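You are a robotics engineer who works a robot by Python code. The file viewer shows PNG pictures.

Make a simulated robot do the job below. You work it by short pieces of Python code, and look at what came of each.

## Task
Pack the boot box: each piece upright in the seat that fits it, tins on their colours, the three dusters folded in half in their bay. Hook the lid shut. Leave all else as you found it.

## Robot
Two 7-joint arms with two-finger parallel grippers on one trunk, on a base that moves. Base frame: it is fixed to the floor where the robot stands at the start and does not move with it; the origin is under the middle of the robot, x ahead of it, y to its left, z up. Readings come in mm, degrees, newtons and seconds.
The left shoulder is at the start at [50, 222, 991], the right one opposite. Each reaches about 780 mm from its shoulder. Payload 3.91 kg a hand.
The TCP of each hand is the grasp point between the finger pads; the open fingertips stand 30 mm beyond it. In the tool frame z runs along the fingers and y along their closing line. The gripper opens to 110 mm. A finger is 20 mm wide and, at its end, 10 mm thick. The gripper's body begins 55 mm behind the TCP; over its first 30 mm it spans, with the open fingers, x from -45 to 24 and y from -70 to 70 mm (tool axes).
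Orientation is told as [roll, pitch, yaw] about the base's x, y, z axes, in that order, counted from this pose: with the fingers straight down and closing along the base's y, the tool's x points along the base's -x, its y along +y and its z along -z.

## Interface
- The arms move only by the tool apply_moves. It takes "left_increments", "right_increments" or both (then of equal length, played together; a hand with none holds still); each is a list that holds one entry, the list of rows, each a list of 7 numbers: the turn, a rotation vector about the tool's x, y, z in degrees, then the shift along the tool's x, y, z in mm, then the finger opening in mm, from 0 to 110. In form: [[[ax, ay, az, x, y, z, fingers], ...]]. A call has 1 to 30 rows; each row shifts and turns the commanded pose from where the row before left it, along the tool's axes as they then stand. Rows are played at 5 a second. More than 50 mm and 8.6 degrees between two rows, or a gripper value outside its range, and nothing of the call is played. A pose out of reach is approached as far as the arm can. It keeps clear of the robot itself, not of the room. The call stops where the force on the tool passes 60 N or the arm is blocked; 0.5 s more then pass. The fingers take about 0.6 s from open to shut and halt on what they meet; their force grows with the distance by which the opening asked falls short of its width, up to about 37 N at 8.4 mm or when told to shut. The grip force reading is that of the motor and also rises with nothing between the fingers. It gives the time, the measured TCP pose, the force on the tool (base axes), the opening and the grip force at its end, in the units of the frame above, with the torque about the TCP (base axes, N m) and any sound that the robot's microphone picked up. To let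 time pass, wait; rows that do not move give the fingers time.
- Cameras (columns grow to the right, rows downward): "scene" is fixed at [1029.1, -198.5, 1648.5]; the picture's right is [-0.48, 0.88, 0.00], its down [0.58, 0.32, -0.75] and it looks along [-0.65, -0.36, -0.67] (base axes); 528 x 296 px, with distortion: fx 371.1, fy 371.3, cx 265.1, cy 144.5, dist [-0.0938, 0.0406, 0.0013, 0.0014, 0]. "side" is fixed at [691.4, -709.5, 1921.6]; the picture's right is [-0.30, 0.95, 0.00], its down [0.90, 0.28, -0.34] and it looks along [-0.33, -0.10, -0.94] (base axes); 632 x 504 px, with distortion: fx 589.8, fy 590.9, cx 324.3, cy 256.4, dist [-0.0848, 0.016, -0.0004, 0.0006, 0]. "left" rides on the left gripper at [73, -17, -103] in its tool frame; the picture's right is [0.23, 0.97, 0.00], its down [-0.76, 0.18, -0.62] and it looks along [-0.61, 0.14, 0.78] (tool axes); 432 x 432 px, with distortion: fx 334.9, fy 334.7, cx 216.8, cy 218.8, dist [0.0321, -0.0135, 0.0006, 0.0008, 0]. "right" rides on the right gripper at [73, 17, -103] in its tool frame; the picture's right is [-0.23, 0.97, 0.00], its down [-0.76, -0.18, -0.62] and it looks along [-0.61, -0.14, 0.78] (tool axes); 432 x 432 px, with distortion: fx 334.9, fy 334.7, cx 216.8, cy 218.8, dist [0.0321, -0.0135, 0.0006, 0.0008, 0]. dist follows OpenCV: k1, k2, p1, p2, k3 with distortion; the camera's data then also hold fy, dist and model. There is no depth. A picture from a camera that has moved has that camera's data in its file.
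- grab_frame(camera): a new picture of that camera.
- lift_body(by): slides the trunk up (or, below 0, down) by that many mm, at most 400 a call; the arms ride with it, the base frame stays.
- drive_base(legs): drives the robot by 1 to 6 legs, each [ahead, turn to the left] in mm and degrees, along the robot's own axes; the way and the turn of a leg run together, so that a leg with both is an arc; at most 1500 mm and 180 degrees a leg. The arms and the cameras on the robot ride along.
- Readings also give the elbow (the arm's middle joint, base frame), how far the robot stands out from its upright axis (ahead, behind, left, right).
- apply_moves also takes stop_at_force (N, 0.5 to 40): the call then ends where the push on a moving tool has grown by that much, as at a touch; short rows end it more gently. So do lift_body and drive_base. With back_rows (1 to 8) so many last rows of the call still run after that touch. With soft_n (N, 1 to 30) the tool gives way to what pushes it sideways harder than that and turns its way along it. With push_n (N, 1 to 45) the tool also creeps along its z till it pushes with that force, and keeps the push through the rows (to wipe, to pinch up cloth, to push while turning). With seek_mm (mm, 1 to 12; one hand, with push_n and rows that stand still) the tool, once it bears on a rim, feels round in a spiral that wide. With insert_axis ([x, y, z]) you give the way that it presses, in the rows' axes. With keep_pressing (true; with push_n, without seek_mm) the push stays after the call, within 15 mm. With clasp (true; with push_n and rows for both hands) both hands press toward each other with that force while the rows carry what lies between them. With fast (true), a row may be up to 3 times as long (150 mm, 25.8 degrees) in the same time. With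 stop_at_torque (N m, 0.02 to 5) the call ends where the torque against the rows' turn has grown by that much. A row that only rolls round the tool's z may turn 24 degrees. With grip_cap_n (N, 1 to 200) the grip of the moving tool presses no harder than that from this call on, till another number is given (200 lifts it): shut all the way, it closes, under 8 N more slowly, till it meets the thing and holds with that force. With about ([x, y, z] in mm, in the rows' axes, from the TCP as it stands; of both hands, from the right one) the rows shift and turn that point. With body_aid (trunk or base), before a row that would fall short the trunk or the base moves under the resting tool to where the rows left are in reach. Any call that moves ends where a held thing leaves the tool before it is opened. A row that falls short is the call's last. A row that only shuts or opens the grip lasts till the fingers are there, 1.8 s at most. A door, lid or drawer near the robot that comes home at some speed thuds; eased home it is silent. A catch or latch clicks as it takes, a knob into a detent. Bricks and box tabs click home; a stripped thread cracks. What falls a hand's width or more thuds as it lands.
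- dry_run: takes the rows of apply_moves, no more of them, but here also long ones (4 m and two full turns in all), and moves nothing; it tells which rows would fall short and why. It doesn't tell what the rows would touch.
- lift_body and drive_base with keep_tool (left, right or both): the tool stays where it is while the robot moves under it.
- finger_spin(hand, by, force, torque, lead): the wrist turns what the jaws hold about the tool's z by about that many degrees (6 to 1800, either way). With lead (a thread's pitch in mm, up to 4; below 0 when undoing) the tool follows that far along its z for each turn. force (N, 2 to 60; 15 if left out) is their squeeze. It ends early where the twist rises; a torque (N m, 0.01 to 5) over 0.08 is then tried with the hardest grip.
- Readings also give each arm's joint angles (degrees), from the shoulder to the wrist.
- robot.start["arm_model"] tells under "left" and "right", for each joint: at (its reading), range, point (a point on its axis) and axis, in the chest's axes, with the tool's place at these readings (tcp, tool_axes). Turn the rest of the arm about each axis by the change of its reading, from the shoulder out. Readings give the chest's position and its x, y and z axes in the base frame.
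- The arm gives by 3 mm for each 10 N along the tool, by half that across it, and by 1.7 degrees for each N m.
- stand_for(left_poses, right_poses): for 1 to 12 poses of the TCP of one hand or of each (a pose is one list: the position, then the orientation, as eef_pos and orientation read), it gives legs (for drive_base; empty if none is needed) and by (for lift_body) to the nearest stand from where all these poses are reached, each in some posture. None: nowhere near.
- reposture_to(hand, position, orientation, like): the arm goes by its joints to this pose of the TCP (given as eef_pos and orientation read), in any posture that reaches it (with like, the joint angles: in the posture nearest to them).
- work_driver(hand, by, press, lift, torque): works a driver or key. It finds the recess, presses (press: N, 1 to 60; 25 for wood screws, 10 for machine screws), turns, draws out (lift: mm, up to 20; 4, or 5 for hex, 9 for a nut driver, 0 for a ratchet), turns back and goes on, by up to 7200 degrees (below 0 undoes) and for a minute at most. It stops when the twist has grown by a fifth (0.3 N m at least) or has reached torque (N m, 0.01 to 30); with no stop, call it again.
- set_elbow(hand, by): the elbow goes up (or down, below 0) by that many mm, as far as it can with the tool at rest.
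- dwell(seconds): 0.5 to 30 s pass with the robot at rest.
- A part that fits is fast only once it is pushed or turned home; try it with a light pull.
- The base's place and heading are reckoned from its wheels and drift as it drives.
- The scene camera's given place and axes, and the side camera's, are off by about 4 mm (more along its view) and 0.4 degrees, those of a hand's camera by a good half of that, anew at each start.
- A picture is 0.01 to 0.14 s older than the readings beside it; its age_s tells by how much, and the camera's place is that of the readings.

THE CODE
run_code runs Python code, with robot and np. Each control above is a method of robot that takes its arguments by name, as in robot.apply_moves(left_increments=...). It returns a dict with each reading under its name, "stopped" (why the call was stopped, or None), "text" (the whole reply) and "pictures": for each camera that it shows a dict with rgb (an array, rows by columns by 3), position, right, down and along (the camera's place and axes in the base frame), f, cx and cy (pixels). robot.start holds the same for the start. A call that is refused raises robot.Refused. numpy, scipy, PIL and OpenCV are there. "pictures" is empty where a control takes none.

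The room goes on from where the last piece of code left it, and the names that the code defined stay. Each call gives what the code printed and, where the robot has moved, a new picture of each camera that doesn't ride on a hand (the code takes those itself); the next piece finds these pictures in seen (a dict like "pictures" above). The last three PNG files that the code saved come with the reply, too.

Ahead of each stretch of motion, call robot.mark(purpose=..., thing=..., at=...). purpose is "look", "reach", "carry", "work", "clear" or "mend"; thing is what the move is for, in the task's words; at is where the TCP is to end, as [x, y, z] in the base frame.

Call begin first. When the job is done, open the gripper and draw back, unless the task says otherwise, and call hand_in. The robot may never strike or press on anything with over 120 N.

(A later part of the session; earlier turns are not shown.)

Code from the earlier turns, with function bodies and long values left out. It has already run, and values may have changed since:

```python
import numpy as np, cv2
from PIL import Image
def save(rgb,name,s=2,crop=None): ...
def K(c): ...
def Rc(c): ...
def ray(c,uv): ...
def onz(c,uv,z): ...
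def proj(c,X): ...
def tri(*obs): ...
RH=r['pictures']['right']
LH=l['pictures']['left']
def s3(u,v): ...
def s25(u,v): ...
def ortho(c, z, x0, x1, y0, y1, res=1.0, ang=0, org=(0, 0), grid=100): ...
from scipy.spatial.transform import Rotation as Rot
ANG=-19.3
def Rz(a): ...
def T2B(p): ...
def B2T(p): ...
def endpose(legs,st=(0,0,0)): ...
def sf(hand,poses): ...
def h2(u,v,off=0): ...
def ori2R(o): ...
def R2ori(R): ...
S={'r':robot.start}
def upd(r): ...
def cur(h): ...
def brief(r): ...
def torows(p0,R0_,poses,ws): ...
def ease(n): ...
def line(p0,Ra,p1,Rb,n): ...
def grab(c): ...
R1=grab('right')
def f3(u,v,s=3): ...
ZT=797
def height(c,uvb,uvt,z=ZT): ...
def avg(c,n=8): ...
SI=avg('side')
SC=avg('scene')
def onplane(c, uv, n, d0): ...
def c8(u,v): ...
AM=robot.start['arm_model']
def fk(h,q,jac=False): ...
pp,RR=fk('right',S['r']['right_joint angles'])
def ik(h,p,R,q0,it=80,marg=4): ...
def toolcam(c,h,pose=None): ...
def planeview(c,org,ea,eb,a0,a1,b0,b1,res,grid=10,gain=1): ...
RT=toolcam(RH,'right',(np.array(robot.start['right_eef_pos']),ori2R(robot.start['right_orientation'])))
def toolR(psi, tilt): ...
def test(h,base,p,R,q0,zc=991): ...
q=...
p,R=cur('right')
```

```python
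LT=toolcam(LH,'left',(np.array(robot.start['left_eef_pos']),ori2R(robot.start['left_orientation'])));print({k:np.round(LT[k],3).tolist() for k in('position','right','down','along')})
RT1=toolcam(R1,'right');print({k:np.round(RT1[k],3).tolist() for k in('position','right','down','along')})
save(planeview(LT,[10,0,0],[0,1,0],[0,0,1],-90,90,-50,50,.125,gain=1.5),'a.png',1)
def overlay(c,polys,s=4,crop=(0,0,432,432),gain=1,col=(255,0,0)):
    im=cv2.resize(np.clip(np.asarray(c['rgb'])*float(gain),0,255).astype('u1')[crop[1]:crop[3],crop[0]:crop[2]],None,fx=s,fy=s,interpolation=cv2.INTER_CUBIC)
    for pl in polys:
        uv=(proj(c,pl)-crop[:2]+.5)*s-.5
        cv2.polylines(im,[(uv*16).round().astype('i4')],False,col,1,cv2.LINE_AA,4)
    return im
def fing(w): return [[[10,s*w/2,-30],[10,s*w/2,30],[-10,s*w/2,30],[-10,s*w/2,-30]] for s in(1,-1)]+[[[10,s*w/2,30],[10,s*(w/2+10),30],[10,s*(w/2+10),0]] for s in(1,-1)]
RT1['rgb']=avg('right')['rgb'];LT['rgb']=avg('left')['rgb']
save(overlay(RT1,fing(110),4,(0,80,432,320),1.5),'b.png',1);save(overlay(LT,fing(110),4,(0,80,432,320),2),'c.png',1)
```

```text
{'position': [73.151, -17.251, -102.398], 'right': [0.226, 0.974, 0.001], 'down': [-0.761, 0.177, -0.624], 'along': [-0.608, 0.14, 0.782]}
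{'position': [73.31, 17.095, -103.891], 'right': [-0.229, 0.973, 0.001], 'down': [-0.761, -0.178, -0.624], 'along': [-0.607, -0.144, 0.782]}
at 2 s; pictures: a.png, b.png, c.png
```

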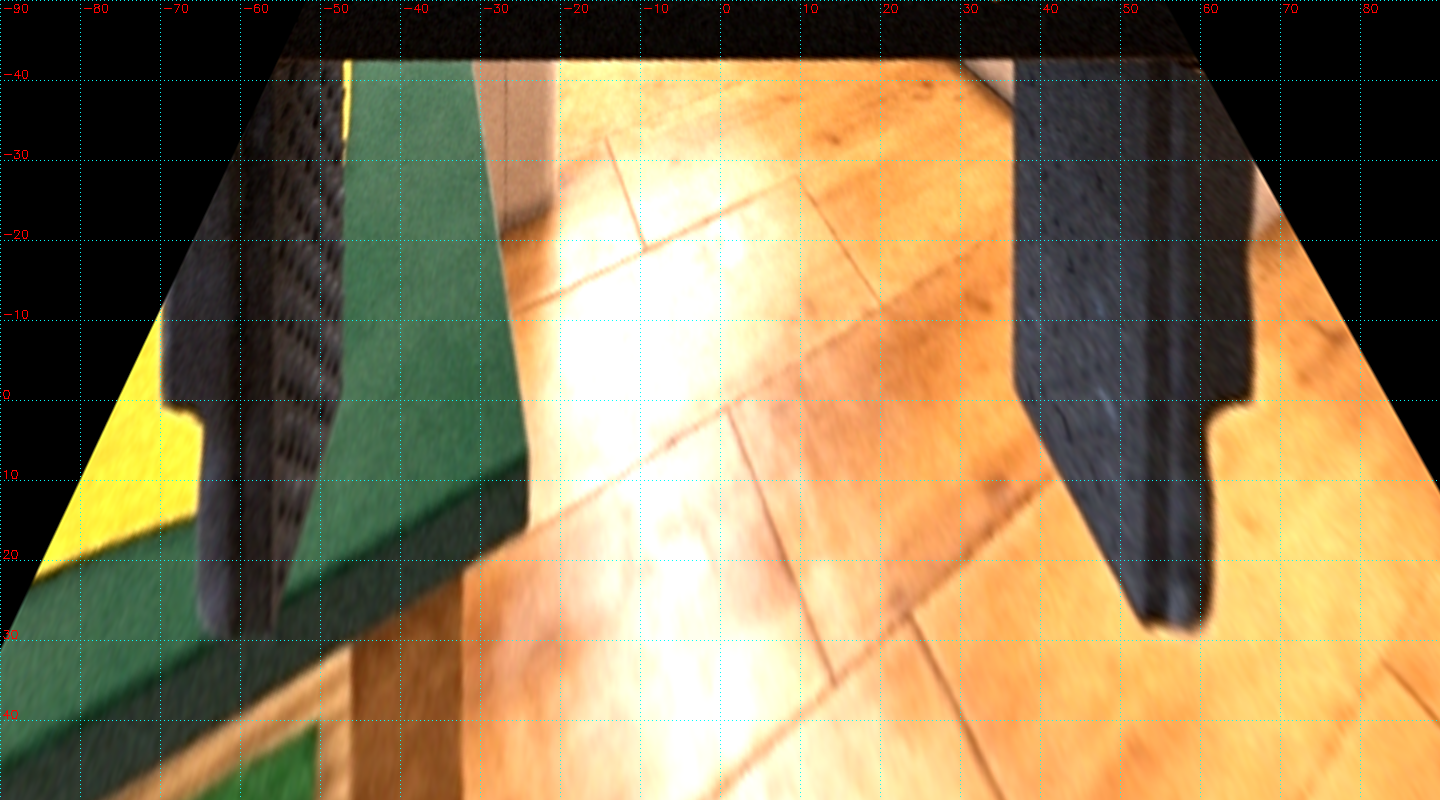

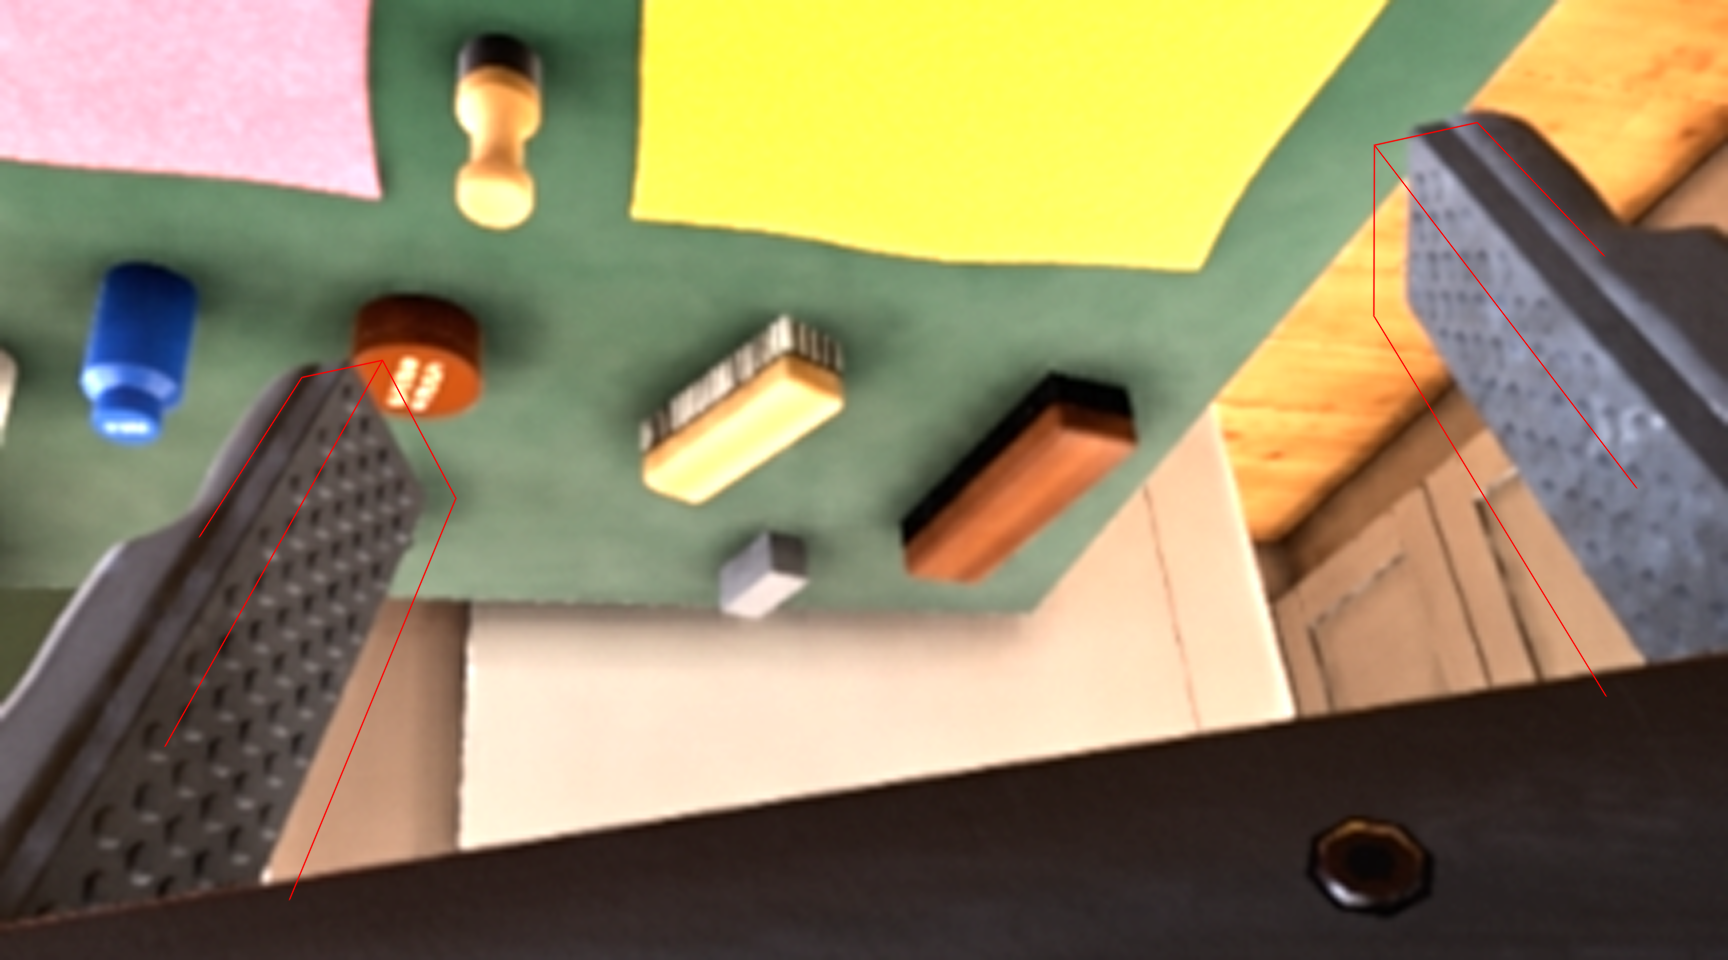

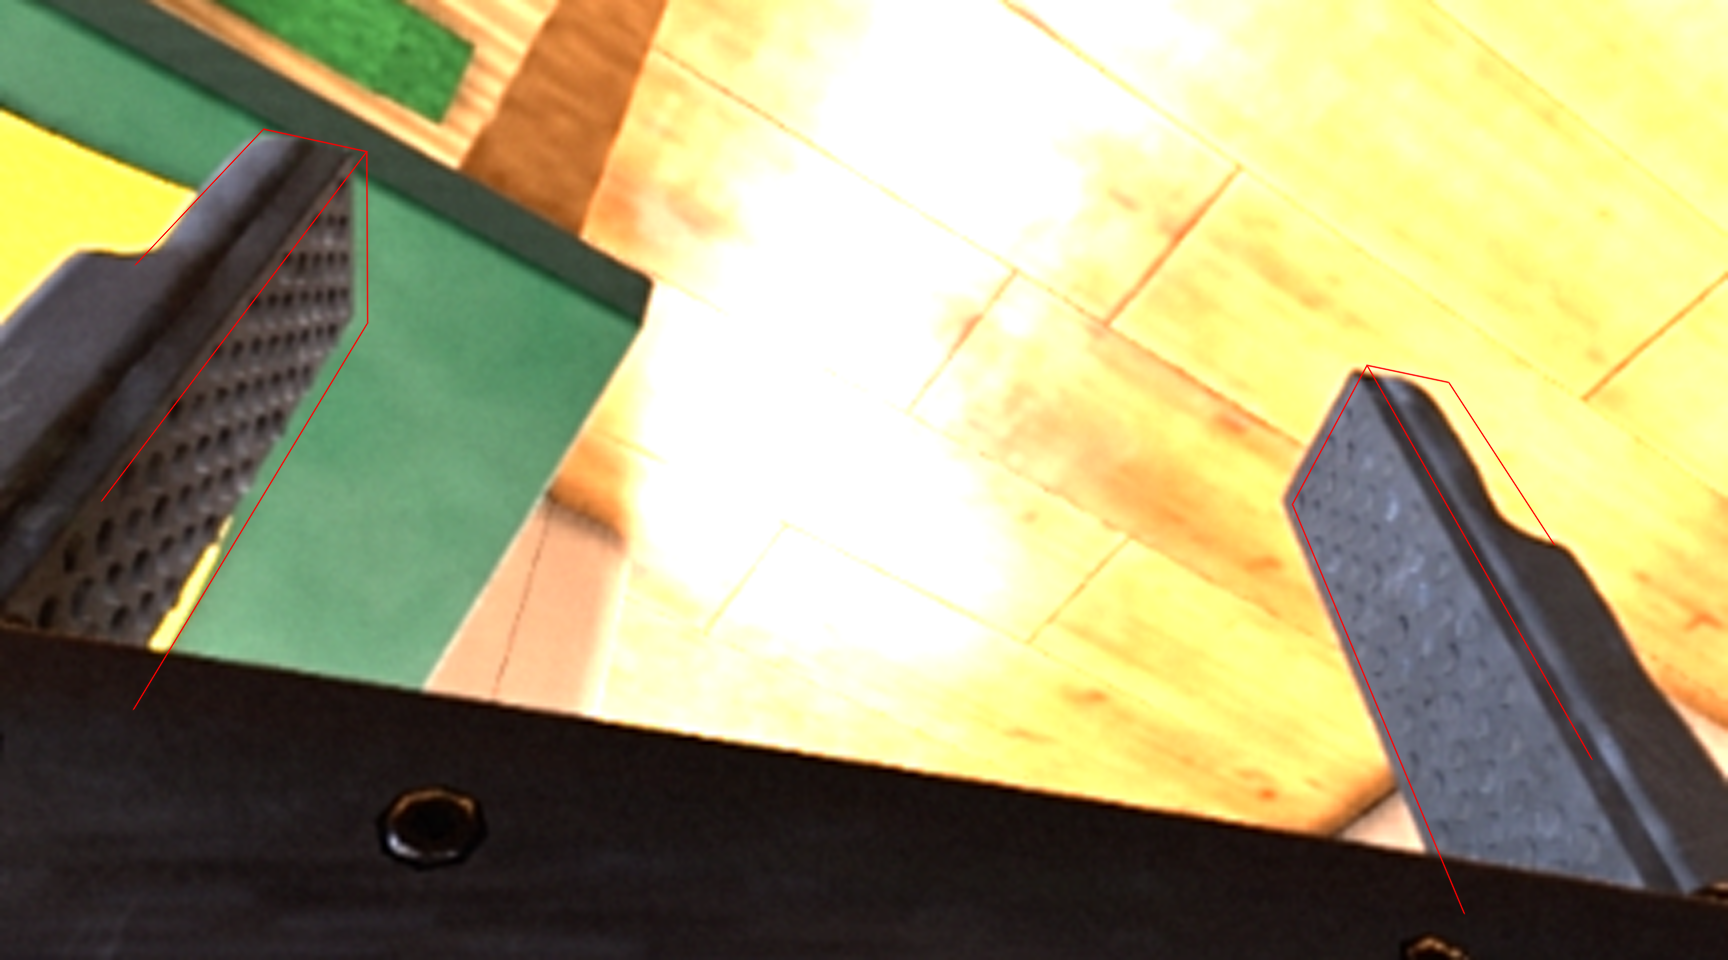

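```python
from scipy.optimize import least_squares
from scipy.ndimage import map_coordinates, gaussian_filter1d
def orth(M): U,_,V=np.linalg.svd(M);return U@V
NOM={'right':(np.array([73.4,17.0,-103.4]),orth(Rc(RT)+Rc(RT1))),'left':(np.array([73.4,-17.0,-103.0]),orth(Rc(LT)))}
CAL={'right':np.zeros(6),'left':np.zeros(6)}
def campose(h,pose,cal=None):
    cal=CAL[h] if cal is None else cal
    p,R=pose;t,M=NOM[h];M2=Rot.from_rotvec(cal[3:],degrees=True).as_matrix()@M
    Mw=M2@R.T
    return {'position':p+R@(t+M.T@cal[:3]),'right':Mw[0],'down':Mw[1],'along':Mw[2]}
def mk(c,**kw): o=dict(c);o.update(kw);return o
def seg(a,b,n): 
    a=np.array(a,float);b=np.array(b,float);s=(np.arange(n)+.5)/n
    return a+(b-a)*s[:,None],np.tile((b-a)/np.linalg.norm(b-a),(n,1))
def cat(L): return np.vstack([l[0] for l in L]),np.vstack([l[1] for l in L])
def edges(c,X,T,rng=4,thr=6):
    im=np.asarray(c['rgb']).astype(float);uv=proj(c,X);t=proj(c,X+T*.5)-uv;t/=np.linalg.norm(t,axis=1)[:,None]+1e-9;n=np.c_[-t[:,1],t[:,0]]
    s=np.arange(-rng-2,rng+2.01,.25);G=0;prof=[]
    for ch in range(3):
        v=0
        for k in(-1,0,1):
            q=uv[:,None]+s[None,:,None]*n[:,None]+k*t[:,None]
            v=v+map_coordinates(im[...,ch],[q[...,1],q[...,0]],order=3 if k==0 else 1,mode='nearest')/3
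        G=G+gaussian_filter1d(v,2.5,axis=1,order=1)**2
    G=np.sqrt(G)*4;Gw=G*np.exp(-.5*(s/(rng*1.0))**2);Gw[:,:8]=0;Gw[:,-8:]=0
    pk=(G>=np.roll(G,1,1))&(G>=np.roll(G,-1,1));i=np.clip(np.argmax(Gw*pk,1),1,len(s)-2);a=np.arange(len(i))
    g0,g1,g2=G[a,i-1],G[a,i],G[a,i+1];d=s[i]+.25*np.clip((g0-g2)/(2*(g0-2*g1+g2)-1e-9),-1,1)
    H,W=im.shape[:2];ok=(g1>thr)&pk[a,i]&(np.abs(d)<=rng)&(uv[:,0]>2)&(uv[:,1]>2)&(uv[:,0]<W-3)&(uv[:,1]<H-3)
    return uv+d[:,None]*n,n,ok
ID=(np.zeros(3),np.eye(3))
def fingE(w,zt=(-25,28)): return cat([seg([-10,s*w/2,zt[0]],[-10,s*w/2,zt[1]],14) for s in(1,-1)]+[seg([-8,s*w/2,30],[8,s*w/2,30],6) for s in(1,-1)]+[seg([10,s*(w/2+.5),30],[10,s*(w/2+4),30],4) for s in(1,-1)]+[seg([10,s*w/2,-15],[10,s*w/2,26],8) for s in(1,-1)])
for h,ims,x0 in(('right',[RT,RT1],[0,0,10,0,0,0]),('left',[LT],[1.5,0,0,0,0,0])):
    x=np.array(x0,float);X,T=fingE(110)
    for rng in(5,3,2):
        ms=[edges(mk(c,**campose(h,ID,x)),X,T,rng) for c in ims]
        def res(x):
            uv=proj(mk(ims[0],**campose(h,ID,x)),X)
            return np.r_[np.concatenate([((uv-m)*n).sum(1)[ok] for m,n,ok in ms])/.7,x/[2.5,2.5,10,.25,.25,.25]]
        o=least_squares(res,x,loss='soft_l1');x=o.x
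    print(h,np.round(x,2).tolist(),np.std(o.fun[:-6])*.7,len(o.fun));CAL[h]=x
save(overlay(mk(RT1,**campose('right',ID)),fing(110),4,(0,80,432,320),1.5),'b.png',1);save(overlay(mk(LT,**campose('left',ID)),fing(110),4,(0,80,432,320),2),'c.png',1)
```

```text
right [-0.39, 1.08, 9.3, -0.76, -0.24, 0.13] 0.5632451971101545 132
left [0.58, 0.1, 0.88, -0.17, -0.23, 0.01] 0.7571553407172095 68
at 2 s; pictures: b.png, c.png
```

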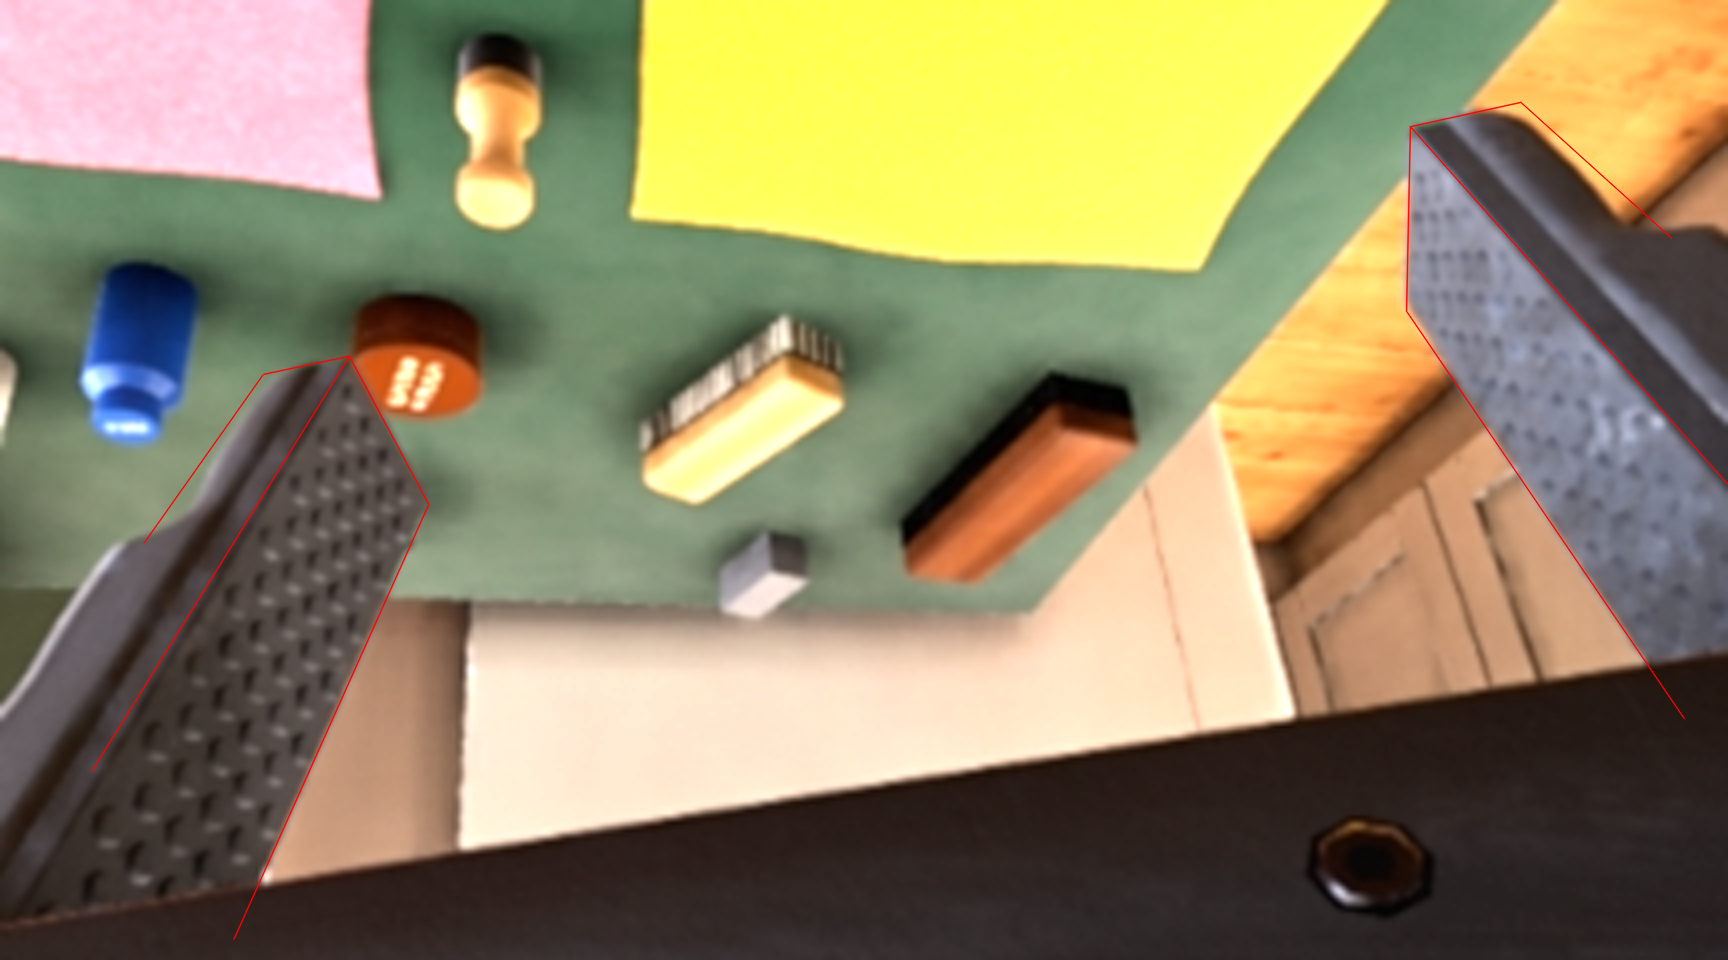

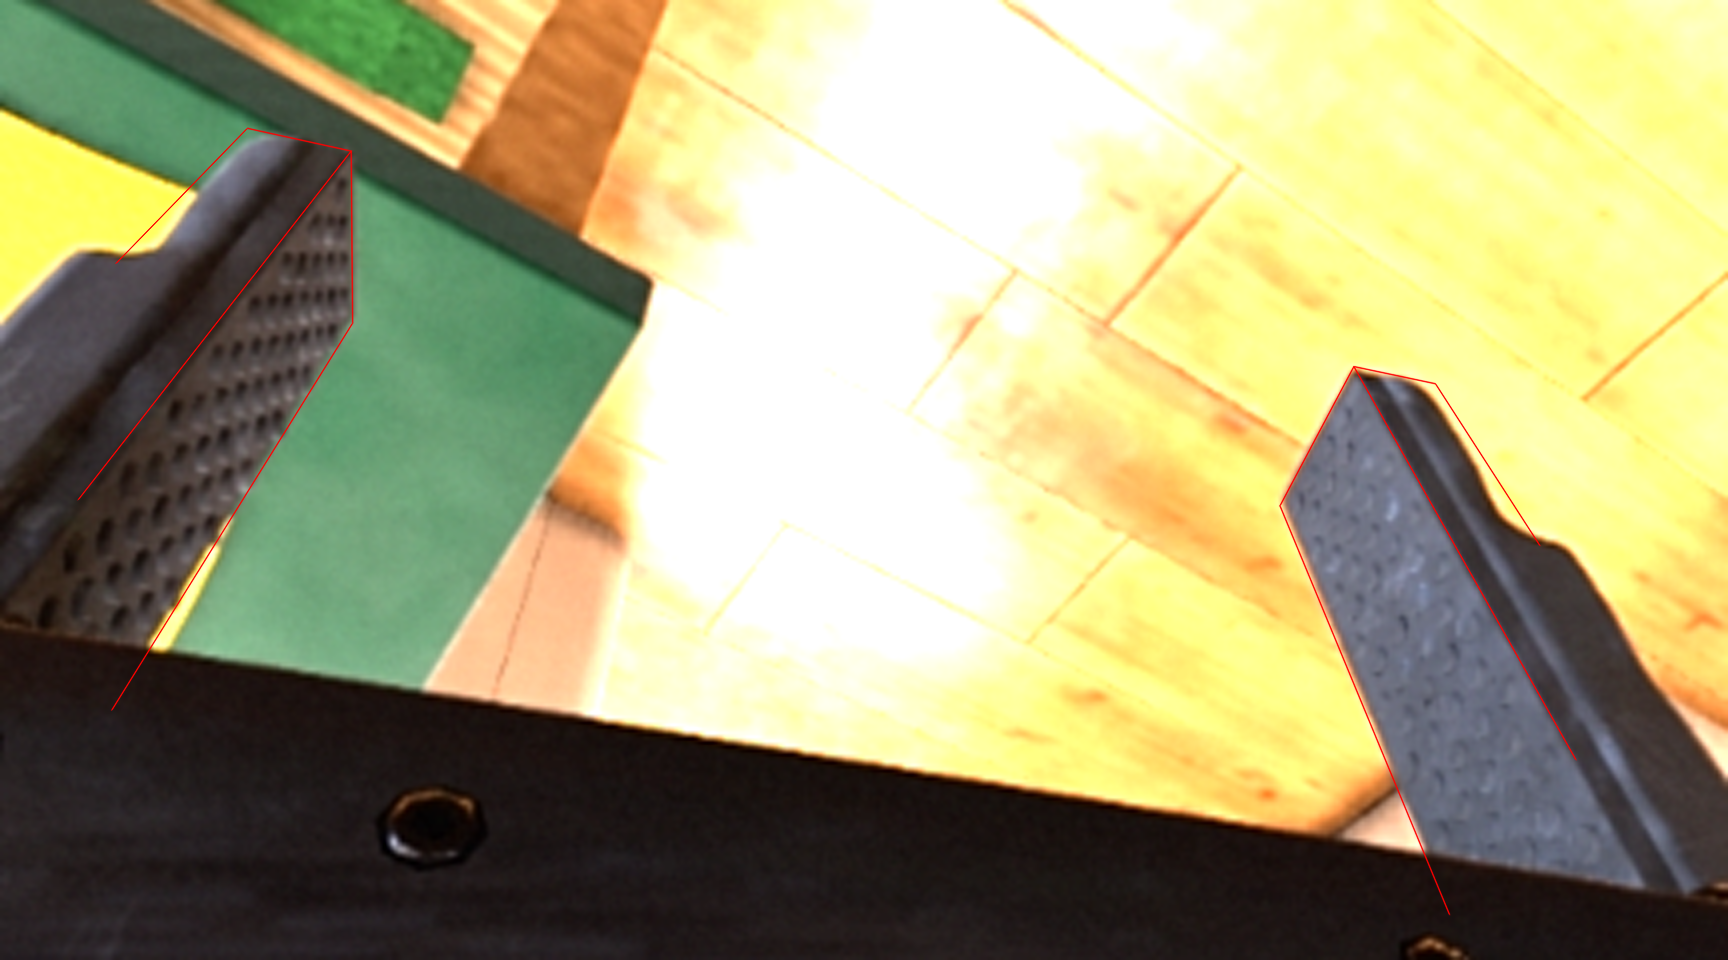

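```python
VIEWS={}
def toolpose(h,c):
    p1,R1_=cur(h);t,M=NOM[h];R2=orth(Rc(c).T@M);R=orth(R1_+R2);p2=np.array(c['position'])-R@t
    return (p1+p2)/2,R
STAND=[0]
def shot(h,name,n=4):
    c=avg(h,n);p,R=toolpose(h,c);c['h']=h;c['pose']=(B2T(p),Rz(-ANG)@R);c['stand']=STAND[0];c['w']=S['r'][h+'_width'];VIEWS[name]=c;return c
def oldshot(h,name,c,rd):
    k=S['r'];S['r']=rd;c=dict(c);p,R=toolpose(h,c);S['r']=k;c['h']=h;c['pose']=(B2T(p),Rz(-ANG)@R);c['stand']=0;c['w']=110;VIEWS[name]=c
oldshot('right','r0',RH,robot.start);oldshot('left','l0',LH,robot.start);shot('right','r1')
def camT(c): return mk(c,**campose(c['h'],c['pose']))   # told table frame
def fixT(c): return mk(c,**{k:B2T(c[k]) for k in('position','right','down','along')})
SI0,SC0=SI,SC
def baseT():
    r=S['r'];c=B2T(r['chest position']);ax=r['chest axes'][0];b=r['robot x, y, heading'];return np.array([c[0],c[1],b[2]-ANG])
robot.mark(purpose='reach',thing='grey block',at=list(T2B([1060,-135,900])))
r_=upd(robot.drive_base(legs=[[0,-48.8],[264,0],[0,119.5]]));STAND[0]=1;brief(r_);print(baseT(),r_['chest axes'],r_['stands out'])
```

```text
t 10.7 stopped: None | base [172.0, -197.8, 72.8] chest z 991.2
  left [358.5, 163.2, 999.9] [-0.1, -0.1, 73.1] F [-1.1, -3.0, -0.4] w 109.9 0.1 q [120.0, -1.2, -90.3, 71.8, -61.1, 98.0, -104.8]
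  right [672.1, 7.1, 1130.0] [-0.3, -24.9, 80.9] F [-0.4, -0.2, -2.0] w 109.9 0.0 q [138.7, -16.5, 81.2, 93.8, 65.9, 106.2, 90.9]
[ 225.9 -127.6   92.1] [[0.2933, 0.956, 0.0], [-0.956, 0.2933, -0.0001], [-0.0001, 0.0001, 1.0]] [440.0, 290.0, 290.0, 490.0]
at 11 s; pictures: scene, side
```

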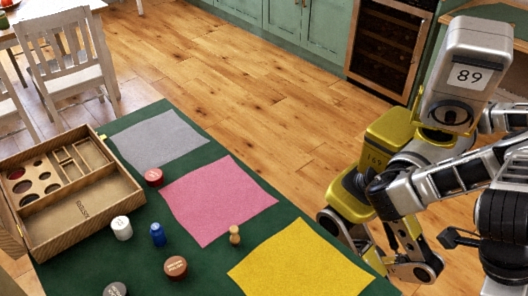

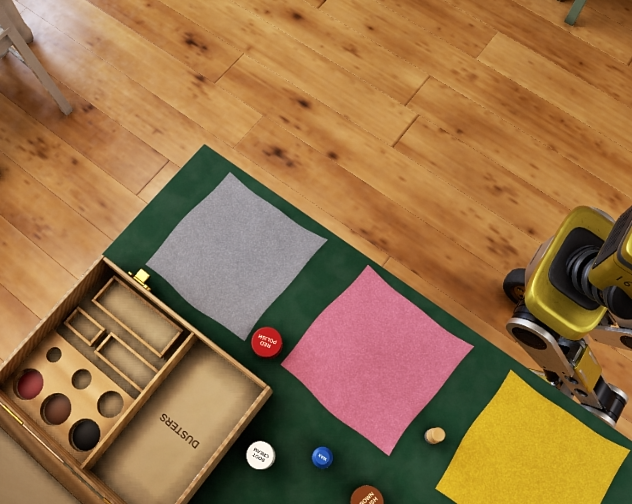

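```python
from scipy.spatial.transform import Slerp
def curT(h): p,R=cur(h);return B2T(p),Rz(-ANG)@R
def dense(wps,blend=35):
    # wps: list of (p,R,w); returns dense samples with rounded corners
    V=[np.array(w[0],float) for w in wps];n=len(V);ts=[];ps=[]
    L=[np.linalg.norm(V[i+1]-V[i]) for i in range(n-1)]
    for i in range(n-1):
        f0=0 if i==0 else min(.5,min(blend,L[i-1]/2)/max(L[i],1e-6));f1=0 if i==n-2 else min(.5,min(blend,L[i+1]/2)/max(L[i],1e-6))
        for s in np.linspace(f0,1-f1,40): ts.append(i+s);ps.append(V[i]+(V[i+1]-V[i])*s)
        if i<n-2:
            g=min(.5,min(blend,L[i]/2)/max(L[i+1],1e-6));a=V[i]+(V[i+1]-V[i])*(1-f1);b=V[i+1]+(V[i+2]-V[i+1])*g
            for s in np.linspace(0,1,14)[1:-1]: ts.append((i+1-f1)*(1-s)+(i+1+g)*s);ps.append(a*(1-s)**2+2*s*(1-s)*V[i+1]+b*s*s)
    ts=np.clip(ts,0,n-1);return ts,np.array(ps),Slerp(range(n),Rot.from_matrix([w[1] for w in wps]))
CMDW={'left':110.,'right':110.}
def plan(h,wps,v=44,om=8,blend=35,n=None,start=None):
    p0,R0_=curT(h) if start is None else start
    W=[(p0,R0_,CMDW[h])]
    for w in wps: W.append((w[0],W[-1][1] if w[1] is None else w[1],W[-1][2] if len(w)<3 or w[2] is None else w[2]))
    ts,ps,sl=dense(W,blend);Rs=sl(ts)
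    ds=np.maximum(np.linalg.norm(np.diff(ps,axis=0),axis=1)/v,np.degrees((Rs[:-1].inv()*Rs[1:]).magnitude())/om)+1e-6;s=np.r_[0,np.cumsum(ds)]
    if n is None:
        n=1
        while np.diff(np.r_[0,ease(n)]).max()*s[-1]>1: n+=1
    e=ease(n)*s[-1];t=np.interp(e,s,ts)
    poses=[(np.array([np.interp(a,s,ps[:,k]) for k in range(3)]),sl(b).as_matrix()) for a,b in zip(e,t)]
    ws=[float(round(np.interp(b,range(len(W)),[w[2] for w in W]),1)) for b in t]
    return torows(p0,R0_,poses,ws),poses
def run(rowsd,check=True,quiet=False,**kw):
    a={h+'_increments':[r] for h,r in rowsd.items()}
    if check:
        t=robot.dry_run(**a)['text']
        if 'every row is in reach' not in t: raise RuntimeError(t)
    r=upd(robot.apply_moves(**a,**kw))
    for h,rw in rowsd.items(): CMDW[h]=rw[-1][6]
    if not quiet: rep(list(rowsd))
    return r
def rep(hs=('right',)):
    r=S['r'];print('t',r['t'],'stopped:',r['stopped'],'base',baseT(),'zc',r['chest position'][2])
    for h in hs:
        p,R=curT(h);print(' ',h,'tip',p+30*R[:,2],'psi %.1f tilt %.1f'%(np.degrees(np.arctan2(R[1,0],R[0,0])),np.degrees(np.arccos(-R[2,2]))),'F',B2T(r[h+'_force']),'w',r[h+'_width'],r[h+'_gripper_force'],'elb',B2T(r[h+'_elbow']).round(),'q',np.round(r[h+'_joint angles']))
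    known=('t:','left_','right_','trunk travel','robot x','stands out','chest')
    for ln in r['text'].split('\n'):
        if not ln.startswith(known) and 'joints allow' not in ln: print('  >',ln)
def go(h,wps,v=44,om=8,blend=35,hold=0,**kw):
    rows,_=plan(h,wps,v,om,blend);rows+=[[0]*6+[rows[-1][6]]]*hold
    return run({h:rows},**kw)
def tipw(tip,R,w=None): return (np.array(tip,float)-30*R[:,2],R,w)
def mark(purpose,thing,pT): robot.mark(purpose=purpose,thing=thing,at=[round(float(x),1) for x in T2B(pT)])
R=toolR(-19,30);wp=tipw([1075,-139,900],R,60)
mark('reach','grey block',wp[0]);go('right',[wp])
c=shot('right','blk1');save(c['rgb'][:320][::-1,::-1],'h.png',3.5)
```

```text
t 14.7 stopped: None base [ 225.9 -127.6   92.1] zc 990.5
  right tip [1075.5 -139.3  900. ] psi -18.8 tilt 29.9 F [ 2.2 -1.  -0.9] w 58.8 0.0 elb [ 703.   -3. 1126.] q [154.  57.  68.  56.  47.  50.  -6.]
at 15 s; pictures: scene, side, h.png
```

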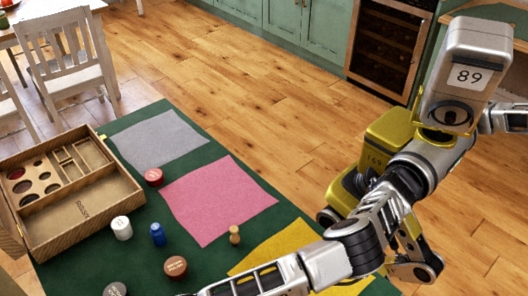

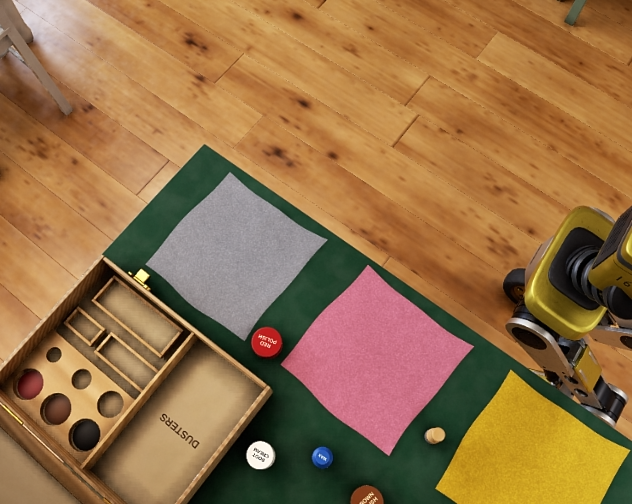

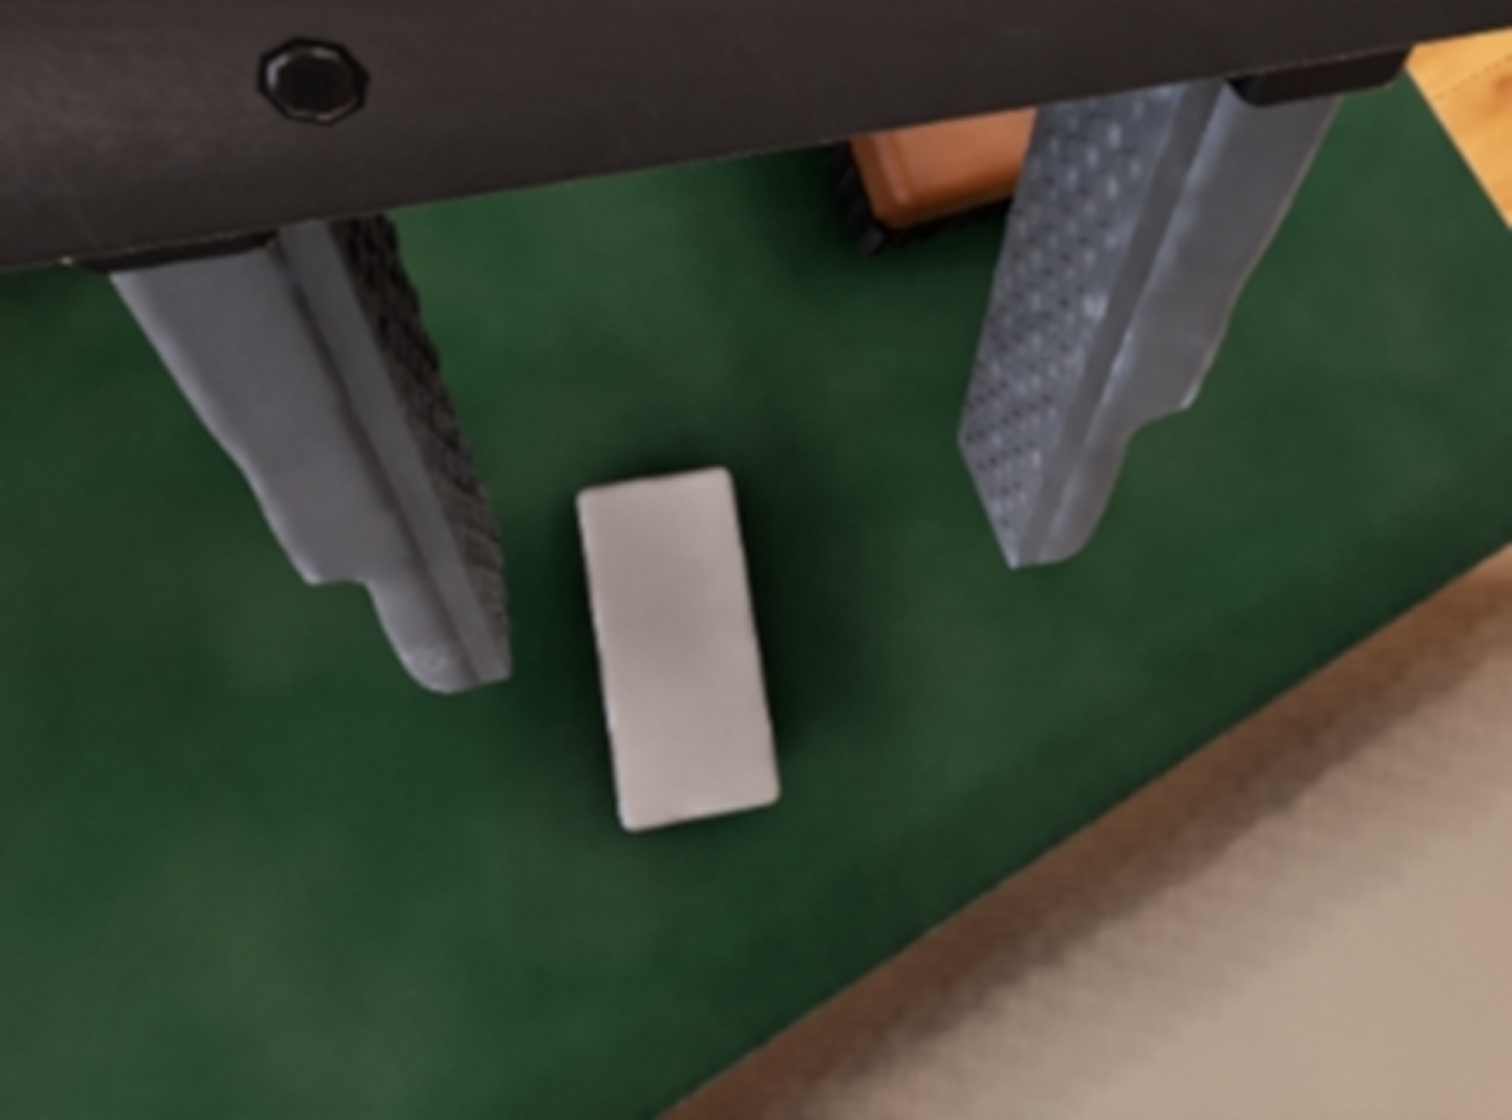

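```python
def rectE(x,cr=3,n=8):
    cx,cy,a,L,W,z=x;e=Rz(a)[:,0];f=Rz(a)[:,1];o=np.array([cx,cy,z])
    return cat([seg(o+s*f*W/2-e*(L/2-cr),o+s*f*W/2+e*(L/2-cr),2*n) for s in(1,-1)]+[seg(o+s*e*L/2-f*(W/2-cr),o+s*e*L/2+f*(W/2-cr),n) for s in(1,-1)])
def circE(x,n=40):
    cx,cy,r,z=x;a=np.arange(n)*2*np.pi/n
    return np.c_[cx+r*np.cos(a),cy+r*np.sin(a),np.full(n,z)],np.c_[-np.sin(a),np.cos(a),0*a]
def gripmask(c,uv):
    # True where a pixel is free of the gripper
    if 'h' not in c: return np.ones(len(uv),bool)
    if 'mask' not in c:
        t=mk(c,**campose(c['h'],ID));m=np.zeros((432,432),'u1');w=c['w']/2
        for s in(1,-1):
            for z0,z1,th in((-50,2,16),(0,30.5,10.5)):
                q=proj(t,[[x,s*y,z] for x in(-10.3,10.3) for y in(w-.7,w+th) for z in(z0,z1)]);cv2.fillConvexPoly(m,cv2.convexHull(q.round().astype('i4')),1)
        q=proj(t,[[10,y,-45] for y in(-55,55)]);d=(q[1]-q[0])*3;cv2.fillConvexPoly(m,np.array([q[0]-d,q[1]+d,q[1]+d+[0,600],q[0]-d+[0,600]]).round().astype('i4'),1)
        c['mask']=cv2.dilate(m,np.ones((5,5),'u1'));c['rgb']=c['rgb']
    i=np.clip(uv.round().astype(int),0,431);return c['mask'][i[:,1],i[:,0]]==0
def fit(model,x0,sig,cams,rngs=(8,4,2),sel=None,show=None,thr=6,s=4):
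    x=np.array(x0,float);x0=x.copy();sig=np.array(sig,float)
    for rng in rngs:
        X,T=model(x);ms=[]
        for k,c in enumerate(cams):
            m,n,ok=edges(c,X,T,rng,thr);ok&=gripmask(c,m)
            if sel is not None: ok&=sel(k,X,c)
            ms.append((m,n,ok))
        def res(y):
            X,_=model(y);return np.r_[np.concatenate([((proj(c,X)-m)*n).sum(1)[ok] for c,(m,n,ok) in zip(cams,ms)])/.5,(y-x0)/sig]
        o=least_squares(res,x,loss='cauchy' if rng<5 else 'soft_l1',x_scale=np.minimum(sig,1));x=o.x
    print('fit',np.round(x,2).tolist(),'med px %.2f'%(np.median(np.abs(o.fun[:-len(x)]))*.5),'n',len(o.fun)-len(x))
    if show:
        ims=[]
        for c,(m,n,ok) in zip(cams,ms):
            uv=proj(c,model(x)[0]);H,W=c['rgb'].shape[:2];lo=np.clip(uv.min(0)-25,0,None).astype(int);hi=np.minimum(uv.max(0)+25,[W,H]).astype(int);ss=min(10,700/max(hi-lo))
            im=cv2.resize(c['rgb'][lo[1]:hi[1],lo[0]:hi[0]],None,fx=ss,fy=ss,interpolation=cv2.INTER_CUBIC)
            for q,k in zip(uv,ok): cv2.circle(im,tuple((((q-lo+.5)*ss-.5)*16).round().astype(int).tolist()),24,(0,255,255) if k else (255,0,0),-1,cv2.LINE_AA,4)
            ims.append(np.pad(im,((0,702-im.shape[0]),(0,4),(0,0))))
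        Image.fromarray(np.hstack(ims)).save(show)
    return x
c1=camT(VIEWS['blk1'])
def f35(u,v): return (431-((u+.5)/3.5-.5),319-((v+.5)/3.5-.5))
cs=np.array([onz(c1,f35(*q),825) for q in[(576,492),(730,465),(781,803),(622,833)]]);print(cs)
d=cs[2]+cs[3]-cs[0]-cs[1]
x=fit(rectE,[*cs.mean(0)[:2],np.degrees(np.arctan2(d[1],d[0])),60,27,825],[9,9,9,9,9,.01],[c1],show='a.png')
R=toolR(x[2],30);wp=tipw([x[0]-8,x[1]+3,850],R,50);go('right',[wp])
c2=camT(shot('right','blk2'))
x=fit(rectE,x,[9,9,9,9,9,9],[c1,c2],rngs=(12,6,3,2),show='a.png');blk=x
```

```text
[[1055.8 -155.8  825. ]
 [1065.7 -128.8  825. ]
 [1122.4 -151.   825. ]
 [1111.9 -177.5  825. ]]
fit [1088.77, -153.24, -21.1, 60.47, 28.56, 825.0] med px 0.06 n 48
t 16.2 stopped: None base [ 225.9 -127.6   92.1] zc 990.5
  right tip [1081.2 -149.5  850.3] psi -21.4 tilt 30.1 F [ 1.3 -1.4 -2.1] w 50.0 0.1 elb [ 716.   -8. 1103.] q [152.  62.  72.  56.  48.  45.  -4.]
fit [1087.92, -153.07, -20.99, 58.78, 27.89, 829.44] med px 0.13 n 96
at 16 s; pictures: scene, side, a.png
```

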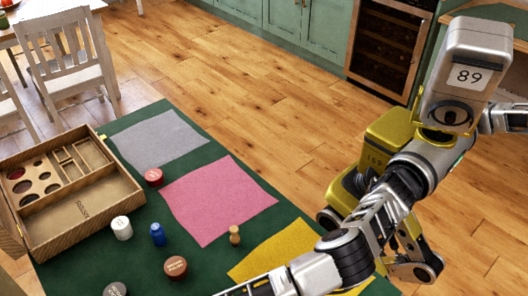

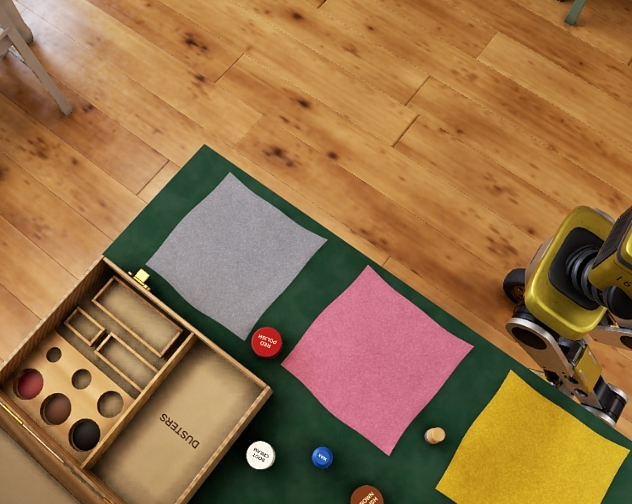

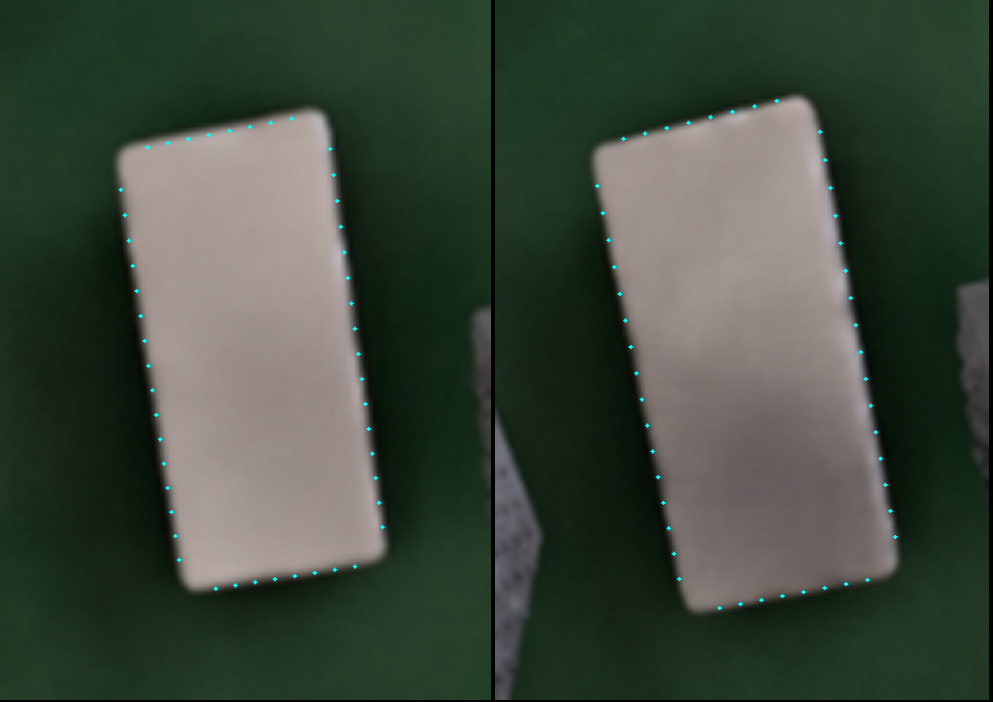

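```python
def shut(h,cap,n=1):
    return run({h:[[0]*7]*n},check=False,grip_cap_n=cap)
R=toolR(blk[2],30);e=Rz(blk[2])[:,0]
wp=tipw(np.array([blk[0],blk[1],818])+3*e,R,40);mark('reach','grey block',wp[0]);go('right',[wp],v=25)
shut('right',25)
c3=camT(shot('right','blk3'));pg=curT('right')
x=fit(rectE,blk,[3,3,3,.1,.1,.1],[c3],rngs=(6,3,2),show='a.png')
save(c3['rgb'][:320],'h.png',3)
```

```text
t 17.1 stopped: None base [ 225.9 -127.6   92.1] zc 990.5
  right tip [1089.6 -154.2  817.7] psi -21.1 tilt 29.9 F [ 2.8 -0.2 -1.7] w 40.0 0.1 elb [ 726.  -16. 1080.] q [151.  67.  74.  52.  48.  43.  -3.]
t 17.8 stopped: None base [ 225.9 -127.6   92.1] zc 990.5
  right tip [1089.7 -154.1  817.8] psi -21.2 tilt 30.0 F [ 2.2 -0.4 -0.5] w 26.6 17.5 elb [ 726.  -16. 1080.] q [151.  67.  74.  52.  48.  43.  -3.]
fit [1087.31, -153.76, -20.97, 58.45, 26.98, 829.43] med px 0.04 n 25
at 18 s; pictures: scene, side, a.png, h.png
```

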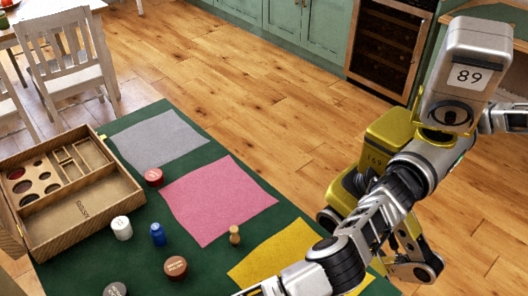

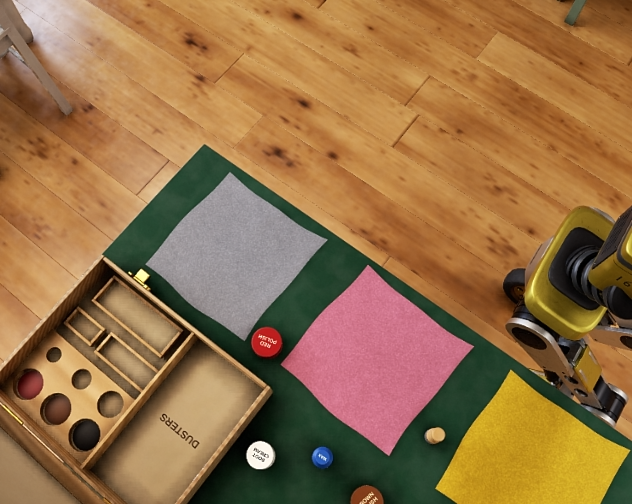

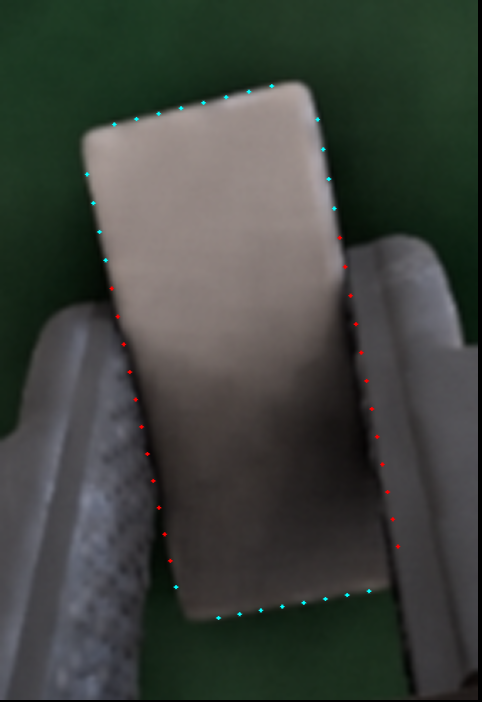

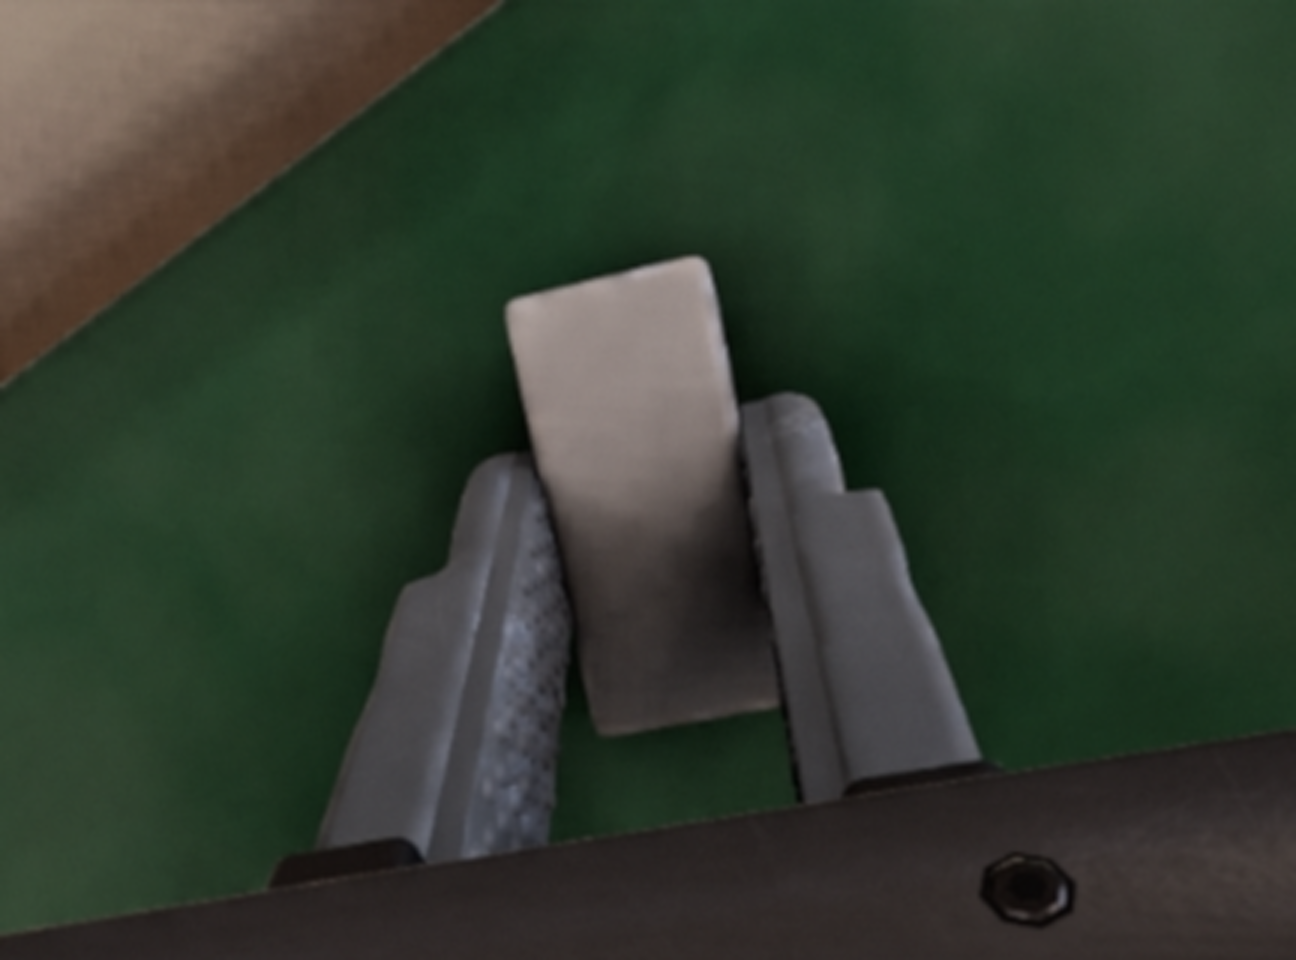

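```python
def inhand(c,pt): p,R=c['pose'];return R.T@(np.array(pt,float)-p)
HB=inhand(VIEWS['blk3'],[x[0],x[1],x[5]]);print(HB);blkL=x
for uv in[(660,1118),(1000,882),(1510,542)]: print('back',onz(c1,f35(*uv),800))
for uv in[(1410,72),(1510,226)]: print('left',onz(c1,f35(*uv),800))
p,R=curT('right');R2=toolR(-90,30);wp=tipw([961,-370,925],R2,0)
mark('carry','grey block',[961,-955,850]);go('right',[(p+[-5,0,60],R,0),wp])
c=camT(shot('right','carry1'));save(c['rgb'][:320],'h.png',3)
save(np.hstack([ortho(c,800,700,1200,-700,-200,.7),ortho(fixT(SI0),800,700,1200,-700,-200,.7)]),'a.png',1)
```

```text
[ 3.9  0.3 18.9]
back [1165.6 -199.2  800. ]
back [1165.2 -120.7  800. ]
back [1165.8   14.6  800. ]
left [1065.8   56.7  800. ]
left [1107.7   56.9  800. ]
t 22.2 stopped: None base [ 226.  -127.6   92.1] zc 991.5
  right tip [ 962.1 -370.5  925.8] psi -89.5 tilt 30.2 F [ 1.8  1.3 -4.7] w 26.3 21.4 elb [ 740. -117.  999.] q [ 99.  99.  35.  40. 106.  97.  46.]
at 22 s; pictures: scene, side, h.png, a.png
```

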